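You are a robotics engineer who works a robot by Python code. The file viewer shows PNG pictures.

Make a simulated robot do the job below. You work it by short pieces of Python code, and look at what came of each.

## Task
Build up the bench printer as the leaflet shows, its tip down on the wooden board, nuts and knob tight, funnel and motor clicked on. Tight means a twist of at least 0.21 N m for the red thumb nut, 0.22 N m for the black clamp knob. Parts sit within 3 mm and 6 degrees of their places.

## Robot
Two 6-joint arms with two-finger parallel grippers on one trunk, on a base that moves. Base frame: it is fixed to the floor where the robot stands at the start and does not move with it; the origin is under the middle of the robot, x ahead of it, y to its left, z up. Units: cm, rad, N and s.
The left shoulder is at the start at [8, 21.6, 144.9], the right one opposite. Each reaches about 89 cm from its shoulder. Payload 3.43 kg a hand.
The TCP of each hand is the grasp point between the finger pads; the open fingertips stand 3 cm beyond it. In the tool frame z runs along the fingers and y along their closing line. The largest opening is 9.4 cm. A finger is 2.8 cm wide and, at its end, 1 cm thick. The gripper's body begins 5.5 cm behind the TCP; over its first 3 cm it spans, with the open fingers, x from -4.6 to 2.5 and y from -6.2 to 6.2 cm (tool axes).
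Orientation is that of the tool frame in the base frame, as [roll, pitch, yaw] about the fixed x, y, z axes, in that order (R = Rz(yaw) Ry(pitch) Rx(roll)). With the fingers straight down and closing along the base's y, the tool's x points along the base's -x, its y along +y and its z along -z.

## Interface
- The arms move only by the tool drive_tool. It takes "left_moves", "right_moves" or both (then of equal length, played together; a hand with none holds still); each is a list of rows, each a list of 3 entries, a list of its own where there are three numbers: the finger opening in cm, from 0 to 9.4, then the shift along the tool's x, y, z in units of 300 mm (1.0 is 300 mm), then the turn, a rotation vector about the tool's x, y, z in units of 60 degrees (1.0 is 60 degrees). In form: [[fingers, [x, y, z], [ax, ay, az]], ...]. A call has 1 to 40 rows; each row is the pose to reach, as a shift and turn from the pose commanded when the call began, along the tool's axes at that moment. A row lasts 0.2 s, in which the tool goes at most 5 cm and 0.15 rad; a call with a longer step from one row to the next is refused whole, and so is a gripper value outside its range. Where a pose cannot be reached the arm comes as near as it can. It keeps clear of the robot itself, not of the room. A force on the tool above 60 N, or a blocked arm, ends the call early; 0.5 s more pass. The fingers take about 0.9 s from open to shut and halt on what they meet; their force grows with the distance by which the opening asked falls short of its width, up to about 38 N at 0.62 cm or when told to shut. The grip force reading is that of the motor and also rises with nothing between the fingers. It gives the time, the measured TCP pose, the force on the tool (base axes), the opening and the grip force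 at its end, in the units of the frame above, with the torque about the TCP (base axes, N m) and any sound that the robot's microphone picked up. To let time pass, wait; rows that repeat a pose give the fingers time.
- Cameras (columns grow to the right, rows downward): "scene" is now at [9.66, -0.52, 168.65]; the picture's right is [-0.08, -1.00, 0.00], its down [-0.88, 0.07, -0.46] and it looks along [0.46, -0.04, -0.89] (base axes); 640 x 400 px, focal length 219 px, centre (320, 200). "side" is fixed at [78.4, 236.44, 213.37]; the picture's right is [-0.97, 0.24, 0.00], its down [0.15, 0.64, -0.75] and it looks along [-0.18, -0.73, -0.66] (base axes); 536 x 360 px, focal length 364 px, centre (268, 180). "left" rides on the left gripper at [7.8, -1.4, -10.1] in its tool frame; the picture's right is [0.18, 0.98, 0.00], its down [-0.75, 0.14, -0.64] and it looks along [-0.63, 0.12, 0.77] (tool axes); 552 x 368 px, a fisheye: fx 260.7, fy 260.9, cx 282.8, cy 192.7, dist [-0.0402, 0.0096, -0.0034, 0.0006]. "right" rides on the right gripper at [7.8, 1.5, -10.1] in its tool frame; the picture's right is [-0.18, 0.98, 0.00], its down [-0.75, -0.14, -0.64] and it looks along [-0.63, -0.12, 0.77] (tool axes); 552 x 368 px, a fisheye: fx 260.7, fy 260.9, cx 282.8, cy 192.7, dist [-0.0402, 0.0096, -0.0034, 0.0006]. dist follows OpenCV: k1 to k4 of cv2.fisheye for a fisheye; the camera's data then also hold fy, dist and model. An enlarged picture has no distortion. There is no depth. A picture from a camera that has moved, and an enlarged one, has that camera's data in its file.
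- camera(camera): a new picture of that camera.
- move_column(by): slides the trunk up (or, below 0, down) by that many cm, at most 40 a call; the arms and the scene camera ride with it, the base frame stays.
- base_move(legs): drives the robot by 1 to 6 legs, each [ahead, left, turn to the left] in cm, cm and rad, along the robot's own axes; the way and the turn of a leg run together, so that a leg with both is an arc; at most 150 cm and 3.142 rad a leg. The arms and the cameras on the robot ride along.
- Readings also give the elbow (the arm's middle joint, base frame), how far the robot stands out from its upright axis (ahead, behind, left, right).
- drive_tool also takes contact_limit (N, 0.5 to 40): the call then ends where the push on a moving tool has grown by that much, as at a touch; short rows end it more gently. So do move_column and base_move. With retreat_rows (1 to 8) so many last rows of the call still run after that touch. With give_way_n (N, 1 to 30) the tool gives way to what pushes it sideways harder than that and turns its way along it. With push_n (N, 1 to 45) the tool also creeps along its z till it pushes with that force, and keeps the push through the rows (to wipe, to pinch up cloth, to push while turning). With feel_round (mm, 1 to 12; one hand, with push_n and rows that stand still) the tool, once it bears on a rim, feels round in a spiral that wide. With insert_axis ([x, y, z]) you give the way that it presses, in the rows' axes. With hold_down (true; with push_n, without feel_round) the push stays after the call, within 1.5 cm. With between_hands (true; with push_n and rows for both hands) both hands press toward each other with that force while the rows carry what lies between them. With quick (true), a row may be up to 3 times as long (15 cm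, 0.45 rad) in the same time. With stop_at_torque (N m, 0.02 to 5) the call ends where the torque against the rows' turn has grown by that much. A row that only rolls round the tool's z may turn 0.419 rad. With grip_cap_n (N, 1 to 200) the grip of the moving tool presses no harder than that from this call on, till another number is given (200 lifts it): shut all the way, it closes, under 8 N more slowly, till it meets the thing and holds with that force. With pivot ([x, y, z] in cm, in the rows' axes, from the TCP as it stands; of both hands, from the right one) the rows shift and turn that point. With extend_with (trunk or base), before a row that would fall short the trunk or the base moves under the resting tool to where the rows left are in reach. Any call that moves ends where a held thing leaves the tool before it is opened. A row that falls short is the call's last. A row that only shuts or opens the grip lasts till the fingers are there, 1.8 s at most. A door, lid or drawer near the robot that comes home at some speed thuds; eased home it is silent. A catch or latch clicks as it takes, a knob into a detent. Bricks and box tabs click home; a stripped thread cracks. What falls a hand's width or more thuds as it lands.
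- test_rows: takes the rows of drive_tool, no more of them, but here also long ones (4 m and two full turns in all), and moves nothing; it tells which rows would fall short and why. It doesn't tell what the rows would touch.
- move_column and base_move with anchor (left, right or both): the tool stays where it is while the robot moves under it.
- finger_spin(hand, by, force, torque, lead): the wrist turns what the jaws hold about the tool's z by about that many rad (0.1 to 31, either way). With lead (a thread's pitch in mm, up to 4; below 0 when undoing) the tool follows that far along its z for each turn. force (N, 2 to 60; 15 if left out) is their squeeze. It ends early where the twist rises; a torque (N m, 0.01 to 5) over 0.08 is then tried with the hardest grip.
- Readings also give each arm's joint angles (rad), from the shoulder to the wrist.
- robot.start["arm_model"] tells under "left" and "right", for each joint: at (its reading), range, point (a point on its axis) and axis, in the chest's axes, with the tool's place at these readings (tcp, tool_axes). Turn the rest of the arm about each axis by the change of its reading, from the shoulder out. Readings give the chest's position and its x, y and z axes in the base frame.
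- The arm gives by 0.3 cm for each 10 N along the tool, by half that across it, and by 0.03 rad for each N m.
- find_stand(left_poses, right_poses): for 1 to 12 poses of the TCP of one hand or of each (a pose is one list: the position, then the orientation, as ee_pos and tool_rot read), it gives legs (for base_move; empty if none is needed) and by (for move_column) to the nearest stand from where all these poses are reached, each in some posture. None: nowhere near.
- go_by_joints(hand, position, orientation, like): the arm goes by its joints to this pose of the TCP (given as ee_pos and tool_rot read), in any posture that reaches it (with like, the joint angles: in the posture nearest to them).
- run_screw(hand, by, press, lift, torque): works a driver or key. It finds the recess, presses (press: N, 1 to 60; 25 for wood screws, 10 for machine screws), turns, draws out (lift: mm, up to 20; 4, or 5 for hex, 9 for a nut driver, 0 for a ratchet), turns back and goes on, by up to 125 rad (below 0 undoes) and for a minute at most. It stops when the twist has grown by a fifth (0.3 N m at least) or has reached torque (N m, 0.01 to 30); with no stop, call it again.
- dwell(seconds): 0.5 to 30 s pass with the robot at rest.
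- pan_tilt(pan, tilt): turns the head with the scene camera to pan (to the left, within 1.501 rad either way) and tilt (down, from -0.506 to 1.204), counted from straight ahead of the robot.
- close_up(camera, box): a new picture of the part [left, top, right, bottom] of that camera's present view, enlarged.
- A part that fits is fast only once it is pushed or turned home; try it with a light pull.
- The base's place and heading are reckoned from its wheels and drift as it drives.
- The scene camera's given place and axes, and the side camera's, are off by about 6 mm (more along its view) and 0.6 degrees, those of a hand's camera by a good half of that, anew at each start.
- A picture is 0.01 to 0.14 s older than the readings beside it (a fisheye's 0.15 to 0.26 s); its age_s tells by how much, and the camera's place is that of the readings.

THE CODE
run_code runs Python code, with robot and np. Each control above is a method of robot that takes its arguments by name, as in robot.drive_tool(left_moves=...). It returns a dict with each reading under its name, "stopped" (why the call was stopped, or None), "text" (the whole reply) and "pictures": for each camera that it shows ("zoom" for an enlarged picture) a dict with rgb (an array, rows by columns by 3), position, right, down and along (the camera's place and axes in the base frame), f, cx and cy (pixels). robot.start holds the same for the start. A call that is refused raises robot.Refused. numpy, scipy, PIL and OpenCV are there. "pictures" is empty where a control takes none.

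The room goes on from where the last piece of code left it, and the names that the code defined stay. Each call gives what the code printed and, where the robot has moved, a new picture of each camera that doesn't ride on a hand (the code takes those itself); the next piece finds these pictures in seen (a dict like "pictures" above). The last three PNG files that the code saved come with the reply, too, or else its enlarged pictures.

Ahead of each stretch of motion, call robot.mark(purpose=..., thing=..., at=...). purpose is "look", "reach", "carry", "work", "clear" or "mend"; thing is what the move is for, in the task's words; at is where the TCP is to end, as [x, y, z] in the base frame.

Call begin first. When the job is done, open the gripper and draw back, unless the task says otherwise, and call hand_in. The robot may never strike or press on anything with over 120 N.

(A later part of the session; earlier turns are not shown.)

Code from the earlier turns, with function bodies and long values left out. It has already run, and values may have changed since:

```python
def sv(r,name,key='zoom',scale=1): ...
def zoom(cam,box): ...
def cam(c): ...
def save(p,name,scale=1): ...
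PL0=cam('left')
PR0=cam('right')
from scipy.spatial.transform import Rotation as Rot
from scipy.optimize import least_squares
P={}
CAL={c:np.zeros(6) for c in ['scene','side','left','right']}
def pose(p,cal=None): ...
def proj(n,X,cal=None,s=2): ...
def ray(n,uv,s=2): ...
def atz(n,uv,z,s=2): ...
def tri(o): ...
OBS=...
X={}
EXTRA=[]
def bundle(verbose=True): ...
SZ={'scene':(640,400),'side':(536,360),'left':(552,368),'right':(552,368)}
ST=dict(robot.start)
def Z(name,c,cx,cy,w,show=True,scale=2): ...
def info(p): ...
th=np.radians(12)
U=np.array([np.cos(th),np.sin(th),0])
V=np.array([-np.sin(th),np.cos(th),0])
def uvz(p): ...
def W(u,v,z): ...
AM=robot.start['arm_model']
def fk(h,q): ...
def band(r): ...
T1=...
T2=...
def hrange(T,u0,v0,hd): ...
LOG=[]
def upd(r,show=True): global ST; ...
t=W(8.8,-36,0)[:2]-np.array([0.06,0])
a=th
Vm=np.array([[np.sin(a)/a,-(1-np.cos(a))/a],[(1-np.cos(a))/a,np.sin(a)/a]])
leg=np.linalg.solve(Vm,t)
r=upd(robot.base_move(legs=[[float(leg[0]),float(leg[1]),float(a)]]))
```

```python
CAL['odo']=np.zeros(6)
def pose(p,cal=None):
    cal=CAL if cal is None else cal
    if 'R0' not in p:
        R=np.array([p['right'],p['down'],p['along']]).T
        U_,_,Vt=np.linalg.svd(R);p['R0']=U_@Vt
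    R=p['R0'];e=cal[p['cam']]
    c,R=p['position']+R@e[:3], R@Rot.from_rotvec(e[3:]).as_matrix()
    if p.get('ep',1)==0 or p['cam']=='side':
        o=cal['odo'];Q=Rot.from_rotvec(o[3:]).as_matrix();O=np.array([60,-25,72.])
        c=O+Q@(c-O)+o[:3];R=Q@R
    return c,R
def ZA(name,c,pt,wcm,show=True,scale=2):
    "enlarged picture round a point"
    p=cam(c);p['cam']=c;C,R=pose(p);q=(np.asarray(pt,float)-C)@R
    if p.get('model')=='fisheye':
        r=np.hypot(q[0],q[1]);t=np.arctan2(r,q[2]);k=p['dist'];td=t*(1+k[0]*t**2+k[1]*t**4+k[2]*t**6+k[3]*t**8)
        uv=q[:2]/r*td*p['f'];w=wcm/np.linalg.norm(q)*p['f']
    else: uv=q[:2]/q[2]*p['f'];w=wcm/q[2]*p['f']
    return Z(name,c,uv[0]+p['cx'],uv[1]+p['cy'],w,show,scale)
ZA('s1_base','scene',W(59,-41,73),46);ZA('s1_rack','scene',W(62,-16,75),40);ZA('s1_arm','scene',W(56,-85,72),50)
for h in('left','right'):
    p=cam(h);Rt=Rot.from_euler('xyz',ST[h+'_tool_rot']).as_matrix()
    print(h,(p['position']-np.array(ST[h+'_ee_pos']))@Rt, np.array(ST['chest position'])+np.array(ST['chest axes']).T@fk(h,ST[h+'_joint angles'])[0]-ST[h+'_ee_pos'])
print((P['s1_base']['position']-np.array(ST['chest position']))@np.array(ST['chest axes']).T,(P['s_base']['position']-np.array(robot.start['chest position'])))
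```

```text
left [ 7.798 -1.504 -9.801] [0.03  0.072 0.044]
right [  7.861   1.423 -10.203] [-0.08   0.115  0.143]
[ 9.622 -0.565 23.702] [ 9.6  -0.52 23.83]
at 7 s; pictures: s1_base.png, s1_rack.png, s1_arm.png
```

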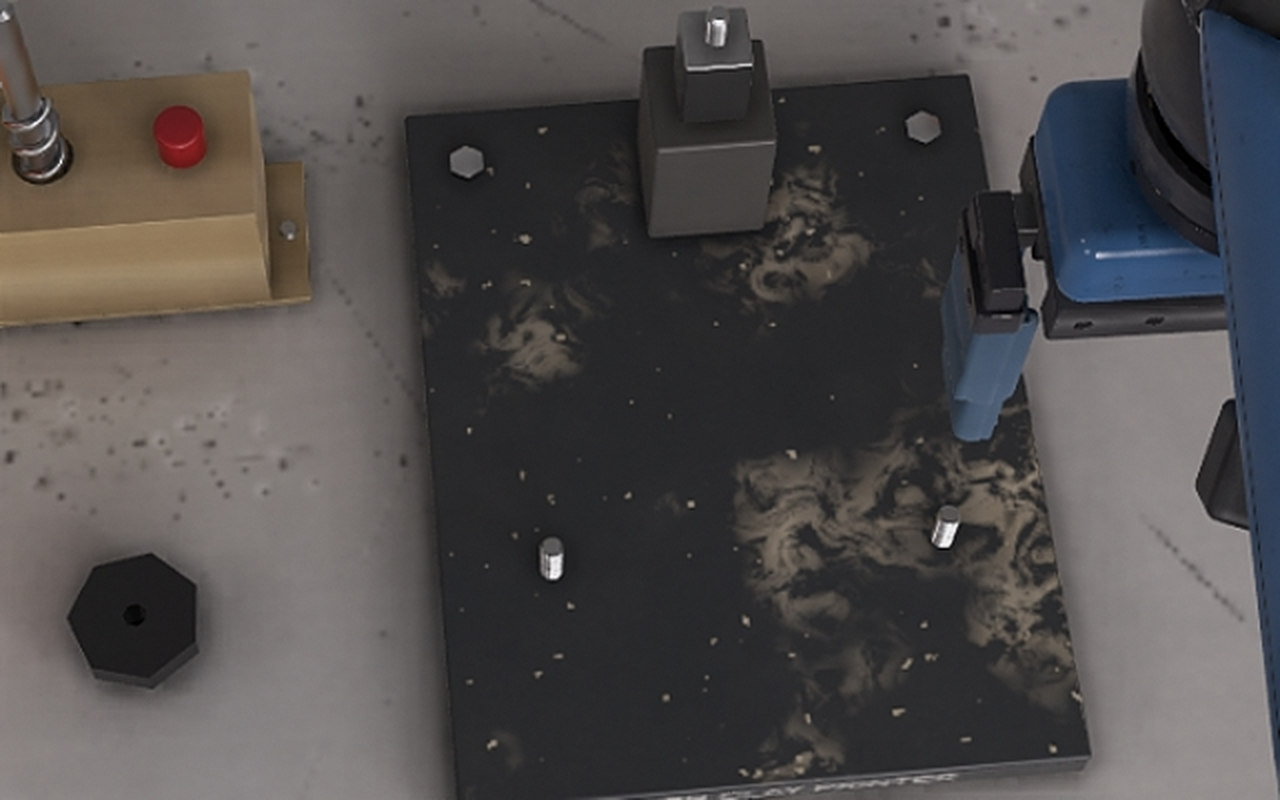

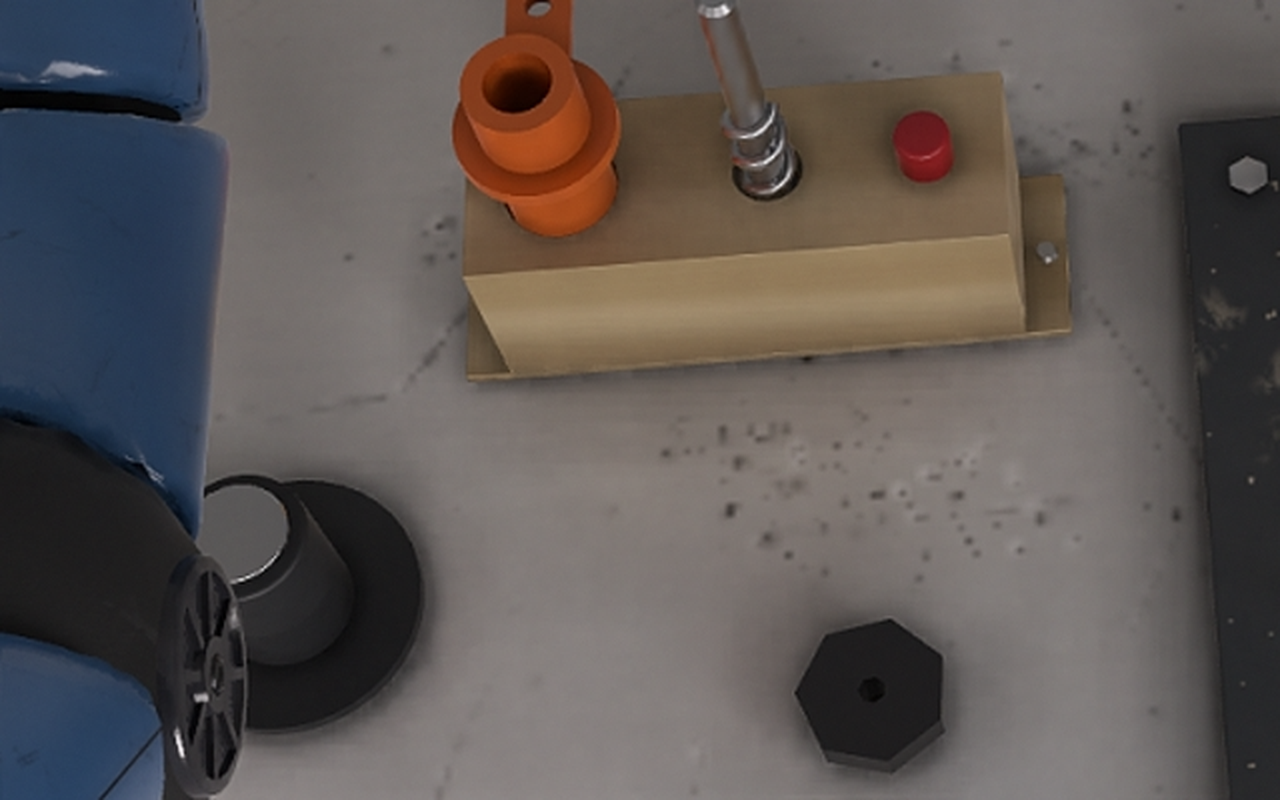

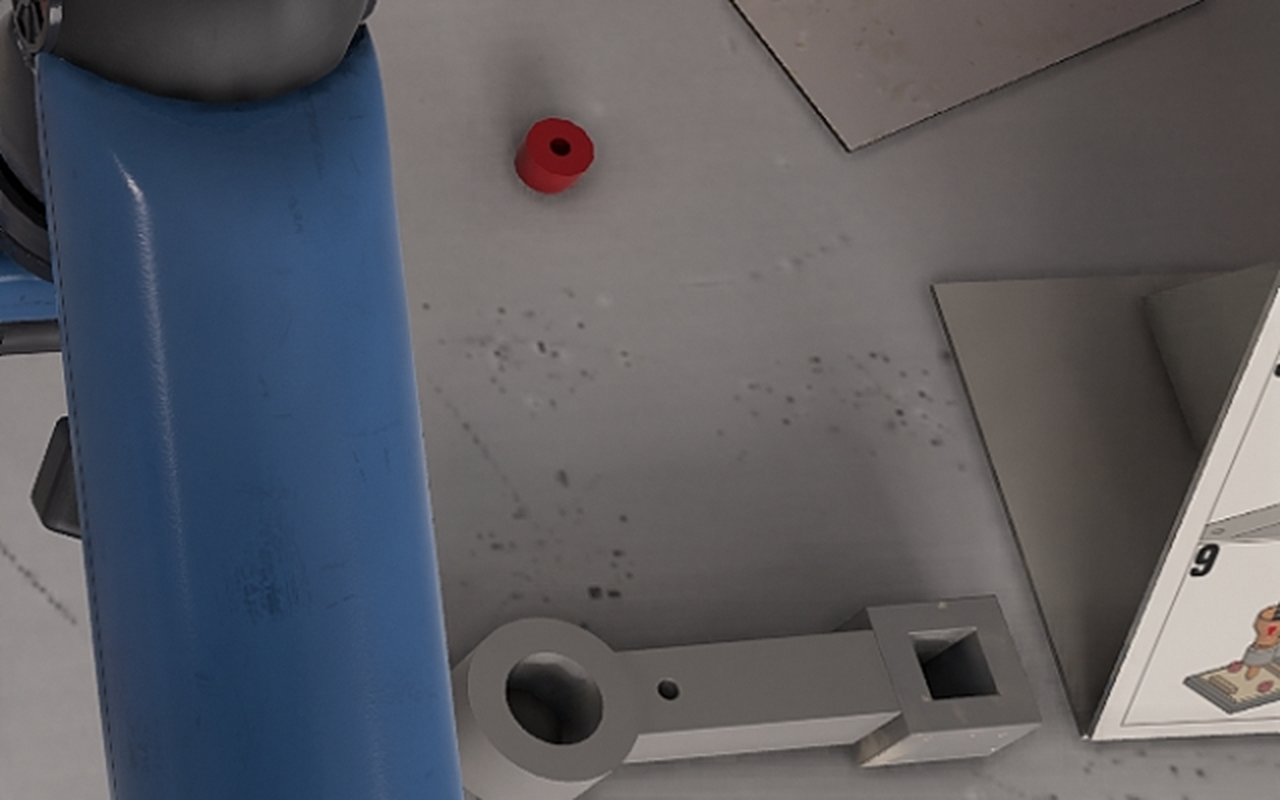

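```python
ZA('r1_base','right',W(55,-44,72),30);ZA('l1_rack','left',W(68,-18,78),24);ZA('l1_board','left',W(69,12,72),26)
```

```text
at 7 s; pictures: r1_base.png, l1_rack.png, l1_board.png
```

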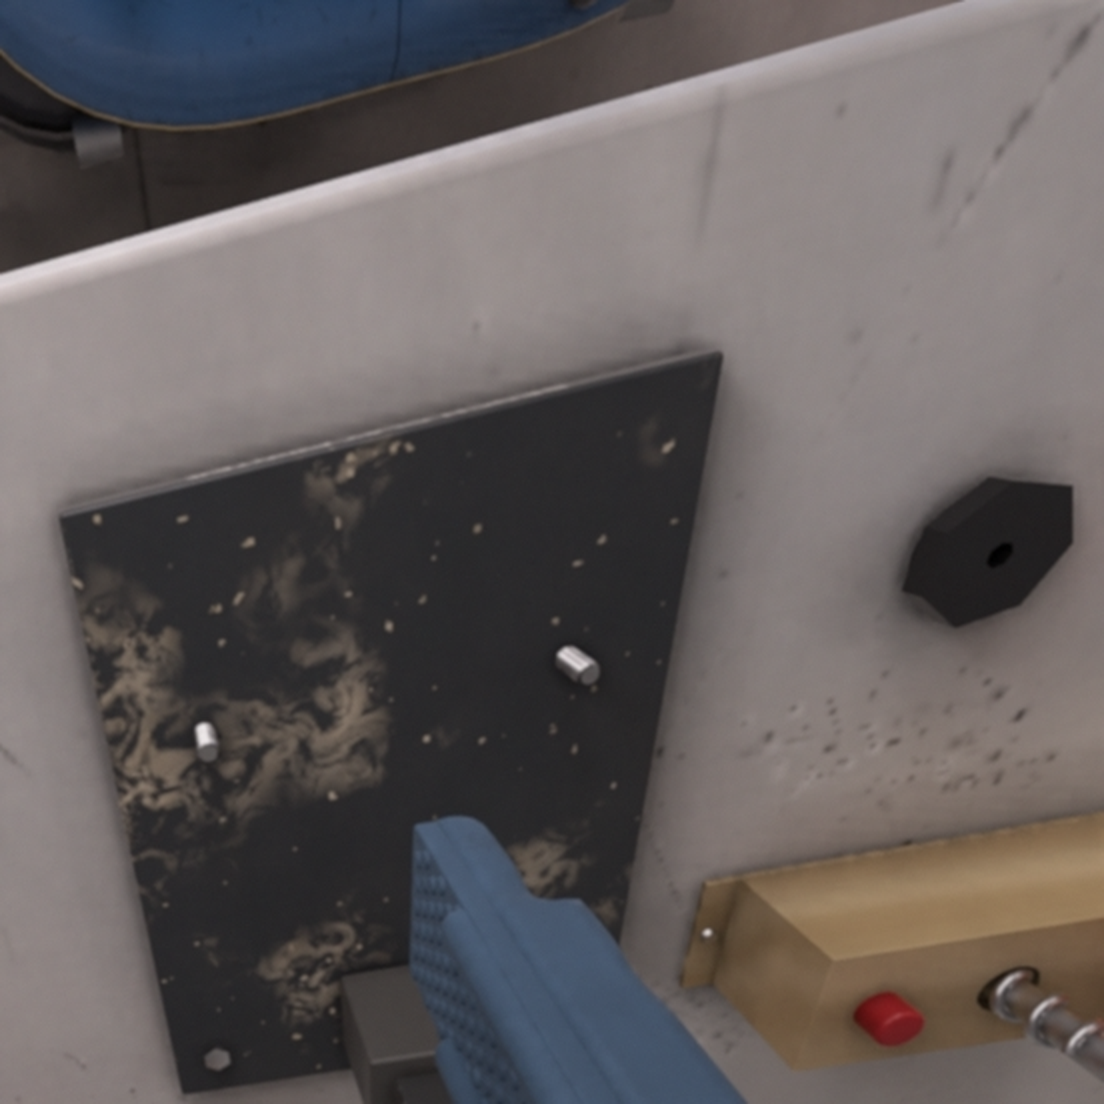

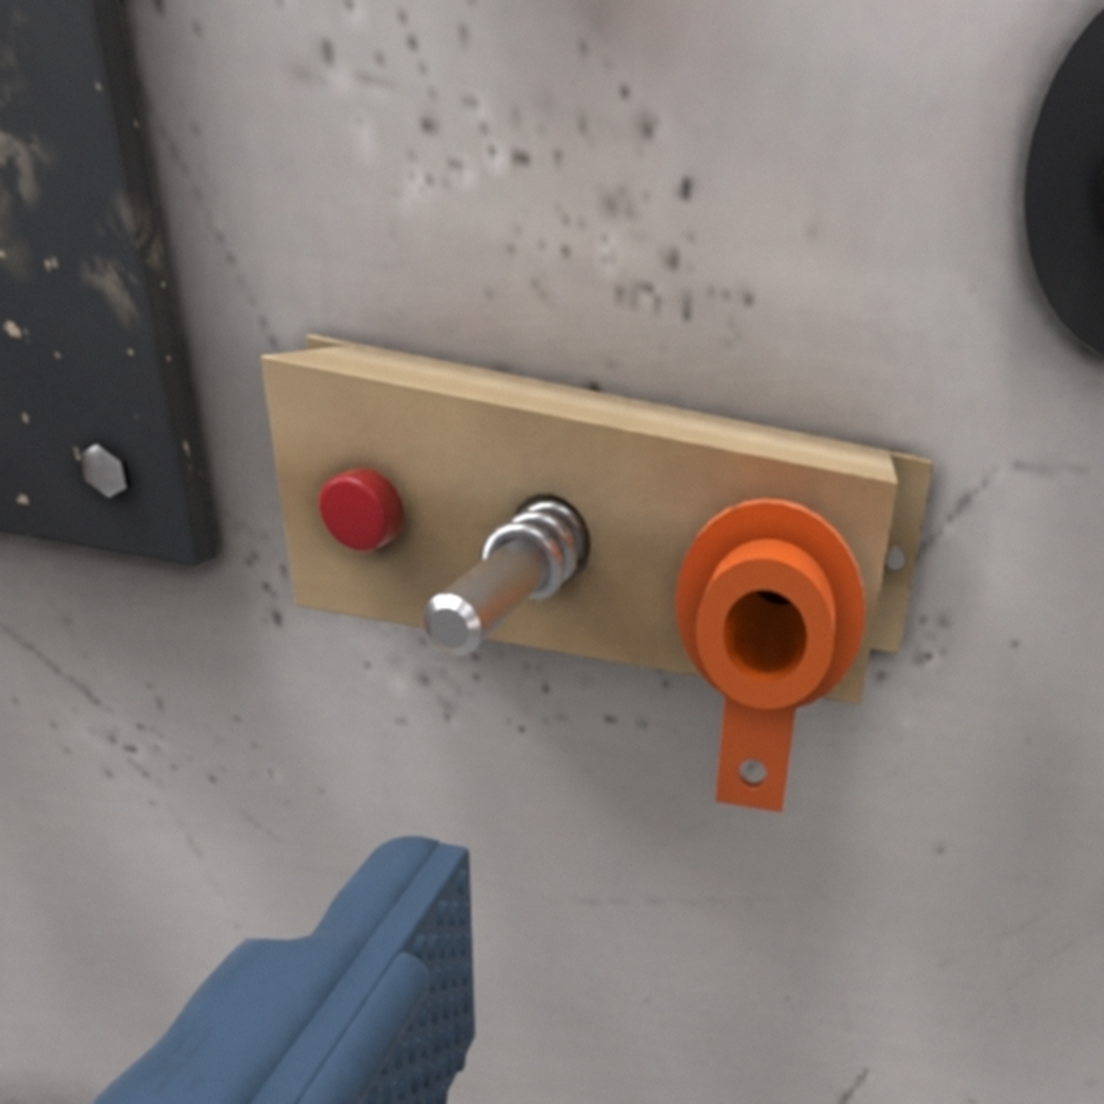

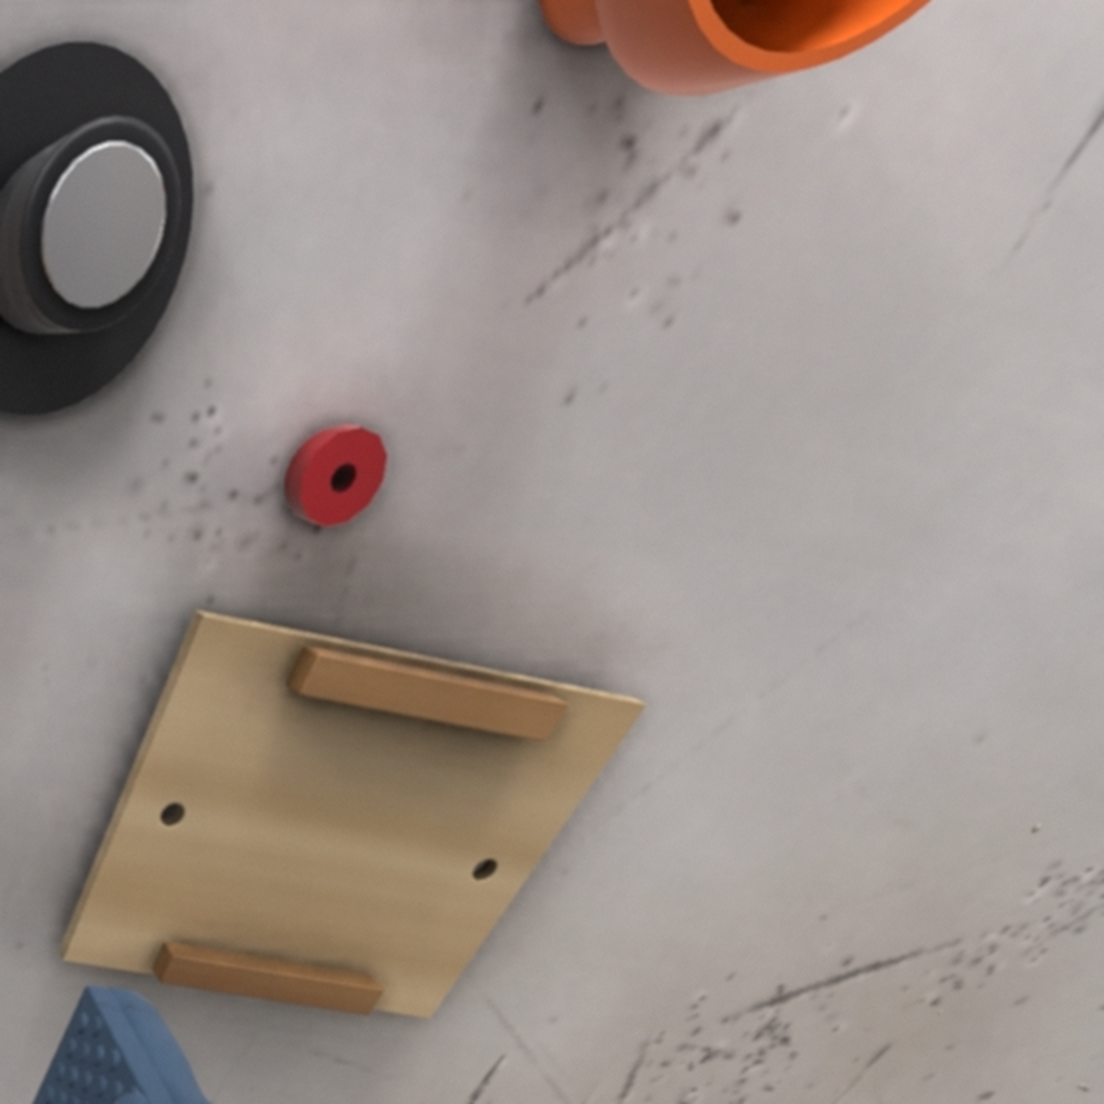

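```python
def add(pic,**k):
    for n,uv in k.items(): OBS.setdefault(n,{})[pic]=uv
add('s1_base',studL=(551.5,544),studR=(949,512.5),knob=(135,614.5),boltL=(467,161.5),boltR=(924,126.5),cstud=(717,12),sp1=(525,239),sp2=(492,744),pFL=(406,117),pFR=(968,74),pNR=(1090,755),rNR=(254,213),rFR=(248,70),pin=(178,126),sp3=(691,504),sp4=(1053,748),sp5=(792,454),sp6=(666,697))
add('s1_rack',knob=(872,689.5),barrel=(517,82),rNL=(464,276),rNR=(1008,234),rFR=(1000,72),pin=(921.5,135),boltL=(1248,174))
add('s1_arm',nutR=(560,147),ahole=(668.5,689.5),aring=(554,698),aFL=(866,608),aFR=(995,596),aNR=(1041,722),aNL=(908,734),leafc=(932,285))
add('r1_base',studL=(589,673),studR=(208,753),knob=(1000.5,554.5),boltR=(217.5,1059.5),sp2=(668,446),pNL=(722,355),pNR=(60,518),pFR=(183,1093),rNR=(832,961),rFR=(791,1070),pin=(899,1028),sp3=(427,738),sp4=(97,519),sp5=(332,796),sp6=(477,528))
add('l1_rack',barrel=(765.5,632),tab=(753,773),auger=(452,628),pin=(352,513),rNR=(262,358),rNL=(896,484),rFR=(297,605),rFL=(860,704),boltL=(102.5,471),sp1=(12,329),pFL=(195,563))
add('l1_board',nutL=(343.5,477.5),bhR=(172.5,814),bhL=(485,869),bNR=(204,614),bNL=(646,703),bFL=(431,1019),bFR=(68,961),motor=(104,224),railNR=(316,650),railNL=(568,702),railFL=(547,739),railFR=(302,696))
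add('l_board',railNR=(388,544),railNL=(711,540),railFL=(708,583),railFR=(390,591))
add('d_board',railNR=(635,153),railFR=(590,163),railNL=(754,332),railFL=(710,342))
add('r_base',sp3=(375,649),sp5=(303,710),sp6=(325,483))
add('l_col',sp3=(319,770),sp6=(195,571))
SIG={'scene':[.4,.4,.7,.007,.007,.007],'side':[.4,.4,.7,.007,.007,.007],'left':[.22,.22,.35,.004,.004,.004],'right':[.22,.22,.35,.004,.004,.004],'odo':[1,1,.02,.0003,.0003,.02]}
def bundle(verbose=True):
    cams=list(CAL);names=[n for n in OBS if len(OBS[n])>1]
    x0=np.concatenate([CAL[c] for c in cams]+[X[n] if n in X else tri(OBS[n]) for n in names])
    pics=sorted({k for n in names for k in OBS[n]})
    idx={k:[i for i,n in enumerate(names) if k in OBS[n]] for k in pics}
    uv={k:np.array([OBS[names[i]][k] for i in idx[k]],float) for k in pics}
    nc=6*len(cams)
    def f(x):
        cal={c:x[6*i:6*i+6] for i,c in enumerate(cams)};XX=x[nc:].reshape(-1,3)
        r=[cal[c]/SIG[c] for c in cams]
        for k in pics: r.append(((proj(k,XX[idx[k]],cal)-uv[k])/P[k].get('sig',1.5)).ravel())
        D=dict(zip(names,XX))
        for e in EXTRA: r.append(np.atleast_1d(e(D,cal)))
        return np.concatenate(r)
    s=least_squares(f,x0,loss='soft_l1',f_scale=2,x_scale='jac')
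    C=np.linalg.inv(s.jac.T@s.jac);sd=np.sqrt(np.diag(C))
    for i,c in enumerate(cams):
        CAL[c]=s.x[6*i:6*i+6]; print(c,CAL[c][:3],np.degrees(CAL[c][3:]),'sd',sd[6*i:6*i+3],np.degrees(sd[6*i+3:6*i+6]))
    for i,n in enumerate(names):
        X[n]=s.x[nc+3*i:nc+3*i+3]
        e={k:round(float(np.linalg.norm(proj(k,X[n])-v)),1) for k,v in OBS[n].items()}
        bad={k:v for k,v in e.items() if v>3}
        if verbose is True or (verbose and n in verbose) or bad: print(n,uvz(X[n]),sd[nc+3*i:nc+3*i+3],bad)
bundle()
```

```text
scene [ 0.146  0.208 -0.758] [-0.208 -0.17  -0.626] sd [0.187 0.223 0.301] [0.12  0.092 0.093]
side [-0.183 -0.115  0.222] [-0.143  0.163  0.013] sd [0.353 0.347 0.63 ] [0.082 0.085 0.129]
left [0.09  0.114 0.56 ] [ 0.379  0.161 -0.014] sd [0.151 0.157 0.257] [0.136 0.082 0.086]
right [-0.054 -0.077 -0.238] [-0.146  0.011 -0.06 ] sd [0.168 0.164 0.278] [0.125 0.089 0.093]
odo [ 0.273 -0.784 -0.005] [ 0.004  0.002 -0.397] sd [0.056 0.079 0.019] [0.016 0.017 0.022]
nutL [61.909  7.585 71.555] [0.226 0.199 0.249] {}
bhR [73.475  6.416 72.154] [0.233 0.201 0.247] {}
bhL [73.596 20.385 72.163] [0.236 0.219 0.245] {}
bNR [66.542  4.499 72.108] [0.228 0.196 0.248] {}
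bFR [80.416  4.431 72.153] [0.239 0.203 0.249] {'s_left': 3.2, 'l1_board': 3.5}
bNL [66.672 22.406 72.138] [0.233 0.22  0.245] {}
bFL [80.546 22.351 72.203] [0.243 0.226 0.246] {}
knob [ 52.99  -22.472  71.531] [0.222 0.172 0.26 ] {}
motor [57.795 -4.105 76.71 ] [0.218 0.182 0.249] {}
auger [ 68.415 -20.316  87.739] [0.218 0.166 0.241] {}
barrel [ 68.431 -13.853  83.805] [0.219 0.172 0.242] {}
tab [ 72.771 -13.876  81.214] [0.224 0.175 0.244] {}
rNL [ 65.609 -10.897  77.27 ] [0.222 0.177 0.249] {}
rNR [ 65.497 -27.812  77.254] [0.225 0.169 0.252] {}
rFR [ 71.408 -27.853  77.226] [0.23  0.171 0.252] {}
rFL [ 71.441 -10.919  77.407] [0.227 0.179 0.25 ] {}
cstud [ 68.272 -44.326  83.808] [0.229 0.171 0.253] {}
studL [ 53.35  -37.262  73.701] [0.225 0.171 0.265] {}
studR [ 53.295 -51.26   73.631] [0.232 0.181 0.272] {}
pNL [ 45.058 -33.235  71.294] [0.223 0.173 0.269] {'d_base': 3.1}
pFL [ 72.219 -33.457  71.405] [0.238 0.176 0.265] {}
pFR [ 72.147 -55.328  71.308] [0.249 0.188 0.278] {}
boltL [ 69.863 -35.603  71.851] [0.236 0.175 0.265] {}
ahole [ 43.886 -81.708  73.678] [0.252 0.234 0.305] {}
aring [ 43.921 -77.422  73.771] [0.251 0.229 0.31 ] {}
aFL [ 46.278 -89.971  73.703] [0.259 0.251 0.312] {}
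aFR [ 46.289 -94.855  73.746] [0.264 0.262 0.315] {}
aNR [ 41.48  -94.892  73.649] [0.263 0.265 0.317] {}
aNL [ 41.413 -89.827  73.839] [0.259 0.255 0.315] {}
nutR [ 67.611 -85.395  71.547] [0.269 0.237 0.303] {}
leafc [ 60.606 -99.473  69.994] [0.278 0.269 0.319] {}
sp1 [ 66.606 -37.55   71.367] [0.235 0.175 0.265] {}
sp2 [ 47.177 -34.596  71.393] [0.224 0.172 0.268] {}
pin [ 68.411 -25.382  78.832] [0.225 0.17  0.249] {}
boltR [ 69.652 -53.105  72.021] [0.334 0.187 0.441] {}
pNR [ 44.963 -55.175  71.04 ] [0.246 0.189 0.441] {}
sp3 [ 55.4   -42.472  71.389] [0.231 0.175 0.271] {}
sp4 [ 45.229 -53.874  71.377] [0.244 0.186 0.427] {}
sp5 [ 57.008 -46.37   71.405] [0.242 0.177 0.296] {}
sp6 [ 48.299 -40.77   71.387] [0.227 0.174 0.272] {}
railNR [66.81   8.436 73.383] [0.228 0.201 0.247] {}
railNL [66.952 18.375 73.496] [0.231 0.215 0.245] {}
railFL [68.226 18.427 73.571] [0.231 0.215 0.245] {}
railFR [68.197  8.536 73.53 ] [0.229 0.202 0.247] {}
at 7 s; pictures: none, as the robot has not moved
```

```python
RD=np.diag([-1.,1,-1])
def RY(yaw,tilt=0):
    "tool down; yaw in degrees from the bench's depth axis; tilt leans the fingertips away from the camera side"
    return Rot.from_euler('z',th+np.radians(yaw)).as_matrix()@Rot.from_euler('y',-np.radians(tilt)).as_matrix()@RD
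def orth(R):
    a,_,b=np.linalg.svd(R);return a@b
RCT={};OFF={'left':[],'right':[]}
for h,p in(('left',PL0),('right',PR0)):
    Rt=np.array(robot.start['chest axes']).T@np.array(AM[h]['tool_axes']).T
    RCT[h]=orth(Rt.T@np.array([p['right'],p['down'],p['along']]).T)
    OFF[h].append((p['position']-np.array(robot.start[h+'_ee_pos']))@Rt)
def toolof(p):
    h=p['cam'];R=orth(np.array([p['right'],p['down'],p['along']]).T)@RCT[h].T
    return p['position']-R@np.mean(OFF[h],0),R
def meas(h,learn=False):
    p=cam(h);p['cam']=h;c,R=toolof(p)
    if learn:
        o=(p['position']-np.array(ST[h+'_ee_pos']))@R;OFF[h].append(o);print(h,'cam offset',o)
    return c,R
def ang(R):
    Q=Rot.from_euler('z',-th).as_matrix()@R@RD.T
    return np.degrees(Rot.from_matrix(Q).as_euler('ZYX'))*[1,-1,1]
def state(hs=('left','right')):
    for h in hs:
        c,R=meas(h);print(h,'uvz',uvz(c),'read',uvz(np.array(ST[h+'_ee_pos'])),'yaw,tilt,roll',ang(R),'w',ST[h+'_gripper_width'],'grip',ST[h+'_finger_force'],'F',uvz(np.array(ST[h+'_contact_force'])),'T',ST[h+'_ft_torque'],'q',ST[h+'_joint angles'])
    print('chest',ST['chest position'],'t',ST['clock'],'stopped',ST['stopped'])
    tl=ST['text'].split('head pan, tilt')[-1].split('\n')[1:];print(tl)
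from scipy.interpolate import PchipInterpolator
from scipy.spatial.transform import Slerp
def path(h,wps,w=None,start=None,n=None,step=4.0,astep=0.135,rnd=2.5):
    "wps: list of (uvz, R or None); rounded corners, eased ends"
    c,R=start or meas(h)
    ps=[c];Rs=[R]
    for p,Q in wps: ps.append(W(*p));Rs.append(Q)
    ps=np.array(ps);d=np.linalg.norm(np.diff(ps,axis=0),axis=1)+1e-4;s=np.r_[0,np.cumsum(d)]
    if Rs[-1] is None: Rs[-1]=[q for q in Rs if q is not None][-1]
    k=[i for i,q in enumerate(Rs) if q is not None];Ra=Slerp(s[k],Rot.from_matrix([Rs[i] for i in k]))(s)
    da=(Ra[:-1].inv()*Ra[1:]).magnitude();cost=np.maximum(d/step,da/astep);s=np.r_[0,np.cumsum(cost)]
    sl=Slerp(s,Ra);L=s[-1]
    n0=max(int(np.ceil(L+2)),3) if L>0.15 else 2
    n=max(n or 0,n0)
    v=np.minimum(np.minimum(np.arange(n)+1,n-np.arange(n))/3,1);t=np.cumsum(v)/v.sum()*L
    out=[]
    for x in t:
        x=min(x,L);hw=min(rnd/step,x,L-x);xs=np.linspace(x-hw,x+hw,15)
        out.append((np.array([np.interp(xs,s,ps[:,j]).mean() for j in range(3)]),sl(x).as_matrix()))
    return (c,R),out
GW={'left':9.4,'right':9.4}
def rows(h,pth,w=None):
    (c,R),out=pth;n=len(out);w0=GW[h];res=[]
    for i,(p,Q) in enumerate(out):
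        g=w0 if w is None else (w[i] if hasattr(w,'__len__') else w)
        res.append([float(g),((p-c)@R/30).tolist(),(Rot.from_matrix(R.T@Q).as_rotvec()/(np.pi/3)).tolist()])
    return res
def drive(left=None,right=None,show=True,**k):
    a={}
    if left is not None and right is not None:
        n=max(len(left),len(right));left=left+[left[-1]]*(n-len(left));right=right+[right[-1]]*(n-len(right))
    if left is not None: a['left_moves']=left
    if right is not None: a['right_moves']=right
    r=upd(robot.drive_tool(**a,**k),False)
    for h,m in(('left',left),('right',right)):
        if m is not None: GW[h]=m[-1][0]
    if show: state([h for h,m in(('left',left),('right',right)) if m is not None])
    return r
def mark(p,t,at): robot.mark(purpose=p,thing=t,at=[round(float(x),2) for x in W(*at)])
for h in OFF: meas(h,True)
state()
pl=path('left',[((67.55,13.44,105),RY(-90.5))]);n=len(pl[1])
pr=path('right',[((56,-65,98.5),None),((67.6,-85.4,103.5),RY(-10))],n=n)
RL,RR=rows('left',pl,4.0),rows('right',pr,5.2)
print(robot.test_rows(left_moves=RL,right_moves=RR)['text'],len(RL),len(RR))
```

```text
left cam offset [ 7.791 -1.492 -9.809]
right cam offset [  7.853   1.436 -10.208]
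left uvz [ 69.09  -11.907 103.309] read [ 69.051 -11.917 103.34 ] yaw,tilt,roll [-1.582 -0.01   0.023] w 9.38 grip 0.1 F [0.572 0.287 0.   ] T [0.06, -0.06, 0.0] q [0.009, 0.541, 0.0, 1.401, 0.0, -1.941, -0.009]
right uvz [ 48.64  -53.597  97.978] read [ 48.671 -53.641  97.94 ] yaw,tilt,roll [-1.506 -0.014  0.013] w 9.4 grip 0.0 F [ 0.685 -0.146  0.4  ] T [0.01, 0.04, 0.01] q [-0.042, -0.017, 0.0, 2.019, 0.0, -2.002, 0.042]
chest [14.29, -29.92, 144.95] t 6.5 stopped stopped in leg 1: the robot was blocked (the scanner: something stands in the base's way); the commanded pose is now the measured one
['stops so far: 1', "stopped in leg 1: the robot was blocked (the scanner: something stands in the base's way); the commanded pose is now the measured one"]
every row is in reach 14 14
at 7 s; pictures: scene, side
```

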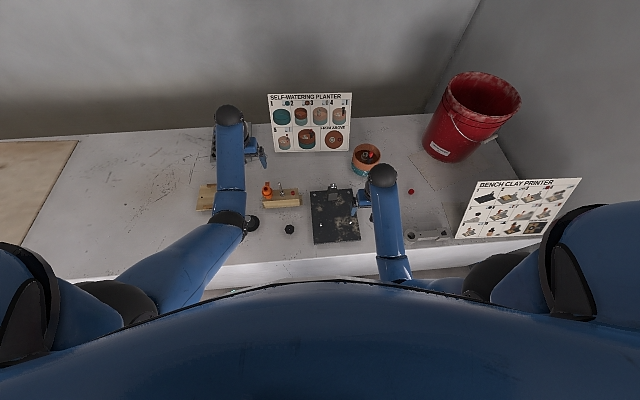

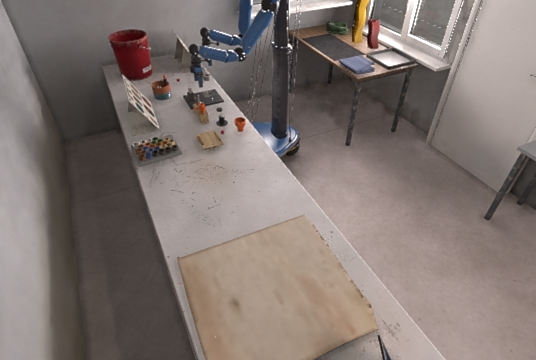

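```python
mark('reach','wooden board and red thumb nut',(67.55,13.44,105))
drive(RL,RR)
for h in OFF: meas(h,True)
ZA('l2_board','left',W(70,12,72),26);ZA('r2_nut','right',W(62,-88,72),30);ZA('d2','side',W(66,10,78),45)
```

```text
left uvz [ 67.773  13.246 105.182] read [ 67.703  13.294 105.1  ] yaw,tilt,roll [-90.581   0.066   0.134] w 4.04 grip 0.0 F [-0.021 -0.098 -0.5  ] T [0.0, -0.01, 0.0] q [0.469, 0.674, 0.0, 1.225, 0.002, -1.899, -2.023]
right uvz [ 67.514 -85.501 103.574] read [ 67.586 -85.572 103.57 ] yaw,tilt,roll [-10.171  -0.259   0.043] w 5.19 grip 0.1 F [-0.86   0.285 -0.3  ] T [0.03, -0.01, 0.01] q [0.515, 0.827, 0.0, 0.892, 0.0, -1.724, -0.365]
chest [14.31, -29.92, 144.95] t 9.7 stopped None
['stops so far: 1']
left cam offset [ 7.781 -1.433 -9.922]
right cam offset [  7.904   1.449 -10.173]
at 10 s; pictures: scene, side, l2_board.png, r2_nut.png, d2.png
```

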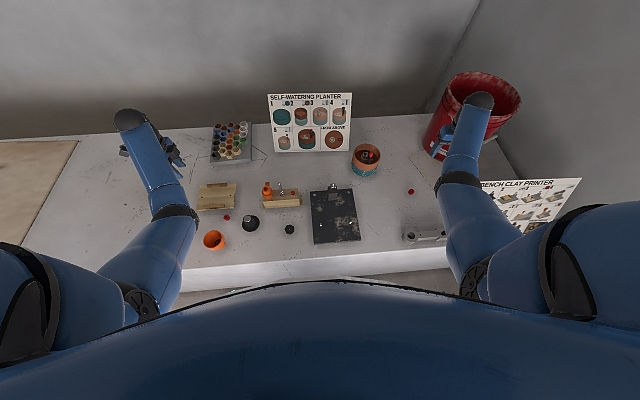

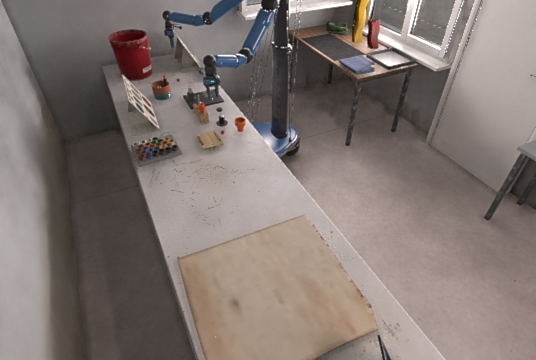

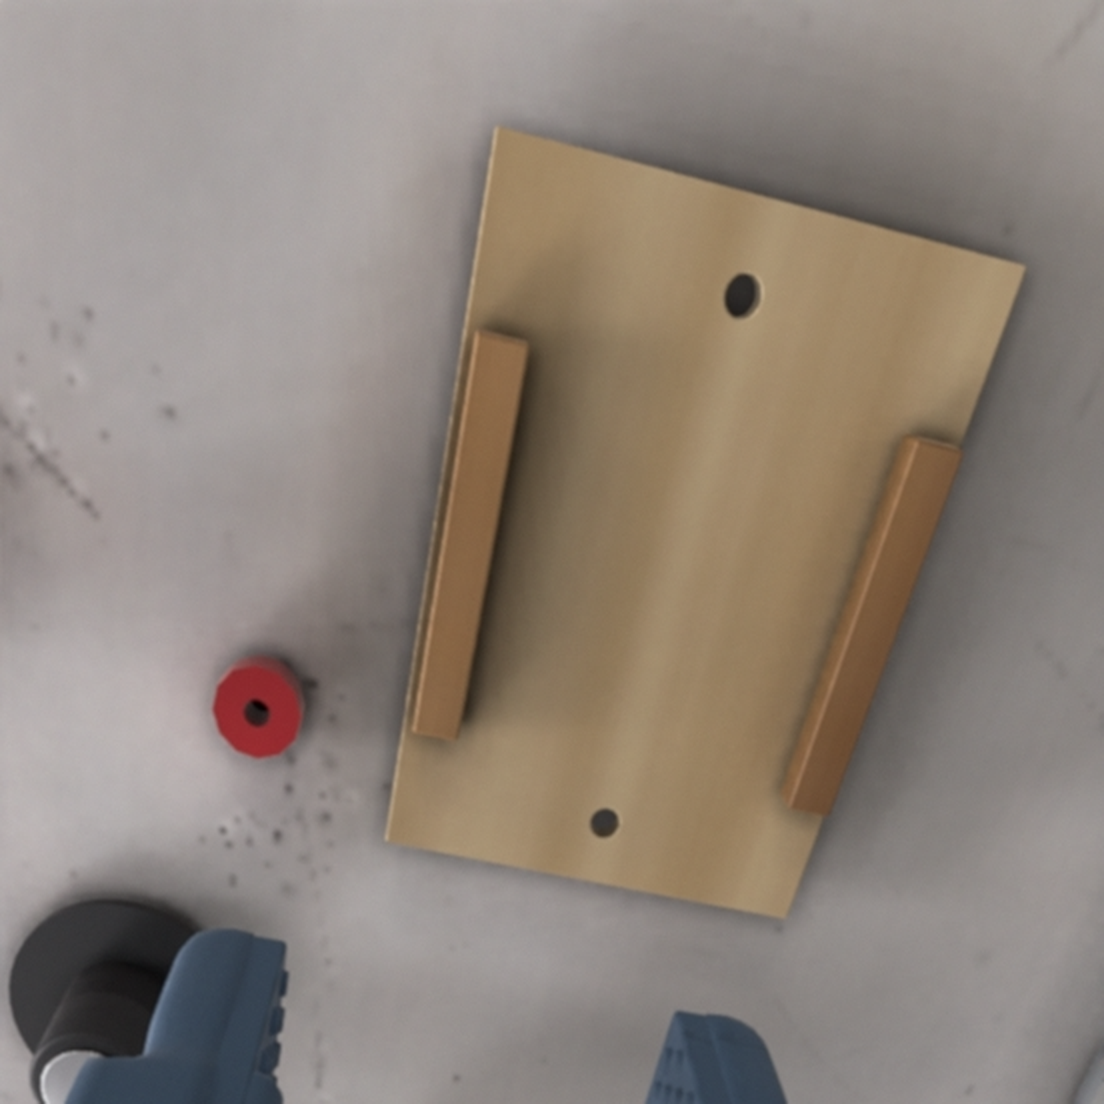

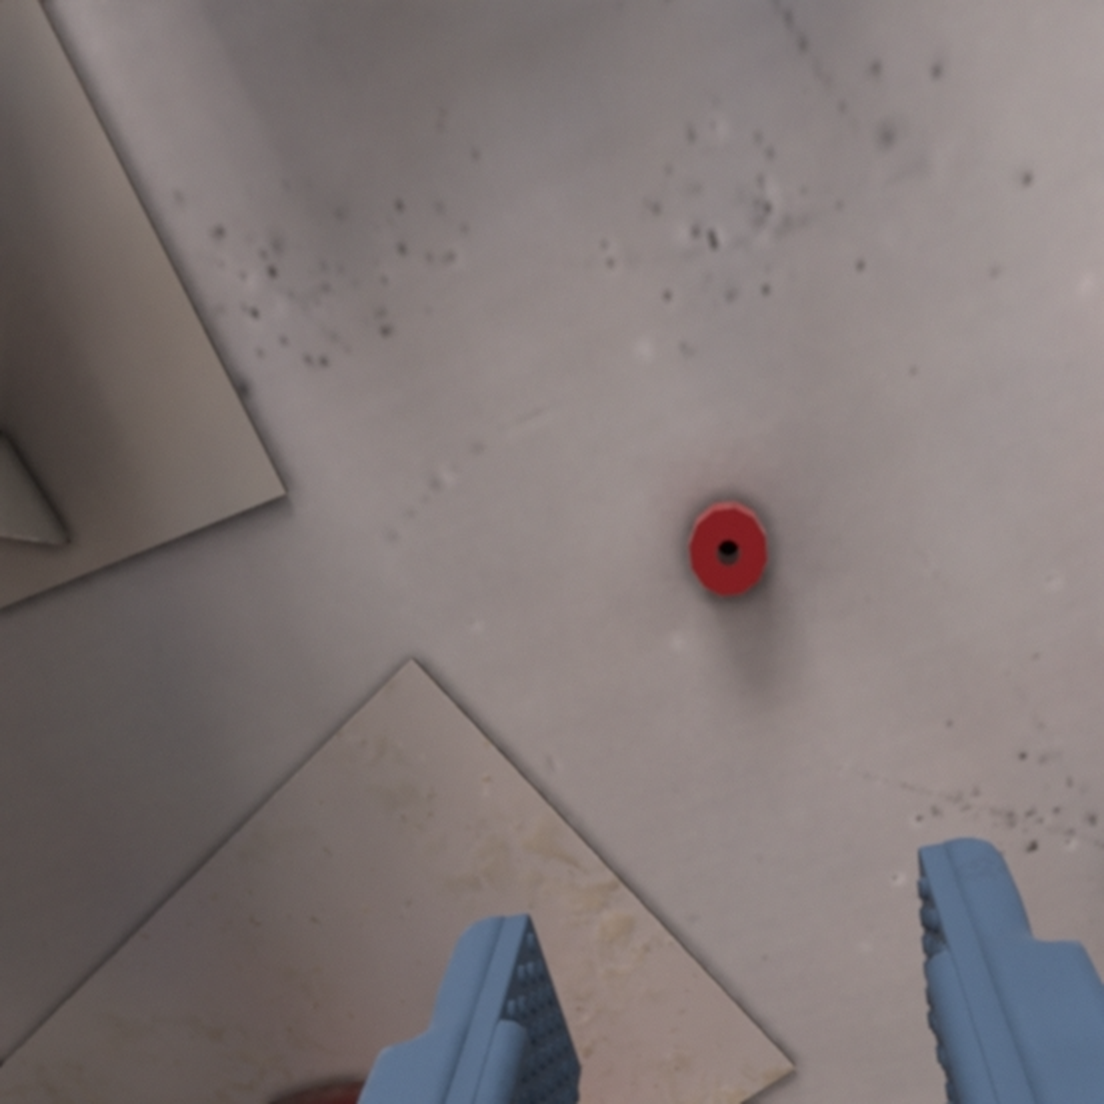

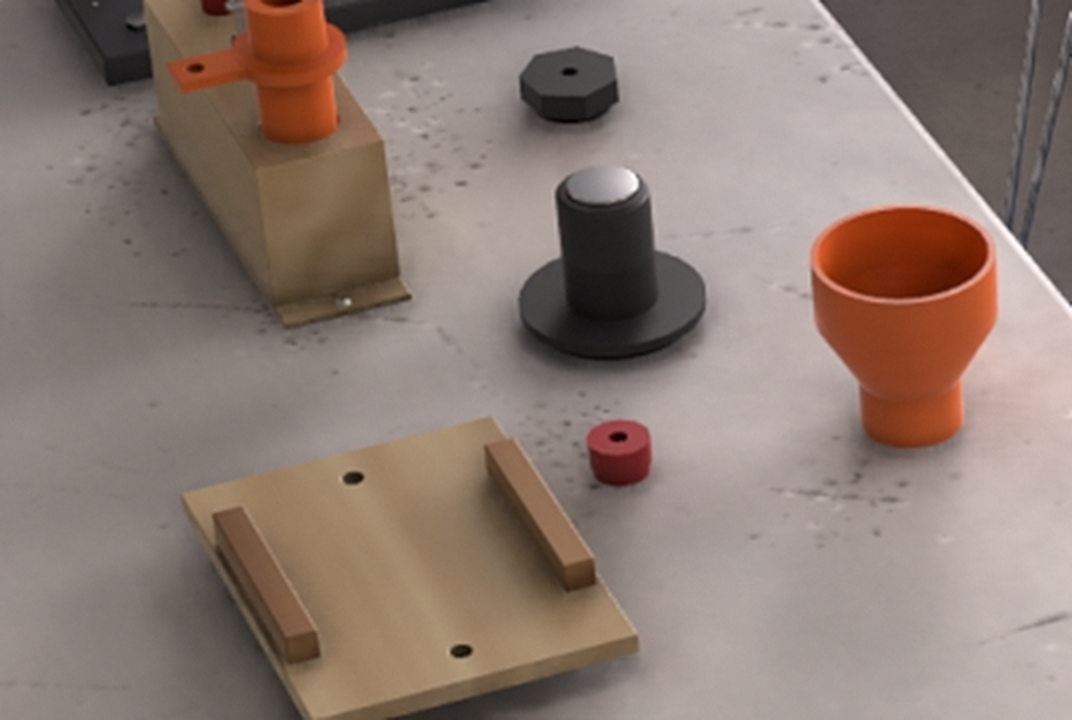

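```python
add('l2_board',nutL=(257,712.5),bhR=(605,823),bhL=(744,296),bNR=(386,841),bNL=(495,127),bFL=(1026,267),bFR=(786,918),railNR=(413,733),railNL=(478,333),railFL=(528,344),railFR=(457,741))
add('r2_nut',nutR=(728,552),leafc=(286,493),t1=(713,238),t2=(272,271),t3=(1026,178))
add('s1_arm',t1=(542,347),t2=(900,412),t3=(426,306));add('s_arm',t1=(400,265),t2=(764,271),t3=(275,244))
ZA('s2_left','scene',W(62,10,73),56,show=False);ZA('s2_fun','scene',W(52,4,75),30,show=False);ZA('s2_col','scene',W(68.3,-44.3,80),24,show=False)
mark('reach','wooden board and red thumb nut',(67.55,13.44,81.5))
upd(robot.move_column(by=-23.5),False);state()
for h in OFF: meas(h,True)
Z('l3','left',300,150,330);Z('r3','right',285,130,220);ZA('d3','side',W(68,13,77),26)
```

```text
left uvz [67.634 13.354 81.75 ] read [67.691 13.379 81.6  ] yaw,tilt,roll [-90.516   0.108   0.119] w 4.04 grip 0.1 F [-0.181 -0.37   0.   ] T [-0.04, -0.01, 0.03] q [0.469, 0.674, 0.0, 1.223, 0.0, -1.895, -2.021]
right uvz [ 67.546 -85.488  80.047] read [ 67.397 -85.45   80.29 ] yaw,tilt,roll [-10.11   -0.098  -0.022] w 5.19 grip 0.0 F [-0.216 -0.056 -0.8  ] T [-0.01, -0.01, -0.01] q [0.513, 0.824, 0.0, 0.897, -0.002, -1.723, -0.365]
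chest [14.18, -29.97, 121.48] t 13.1 stopped None
['stops so far: 1']
left cam offset [  7.787  -1.536 -10.018]
right cam offset [ 7.695  1.4   -9.927]
at 13 s; pictures: scene, side, l3.png, r3.png, d3.png
```

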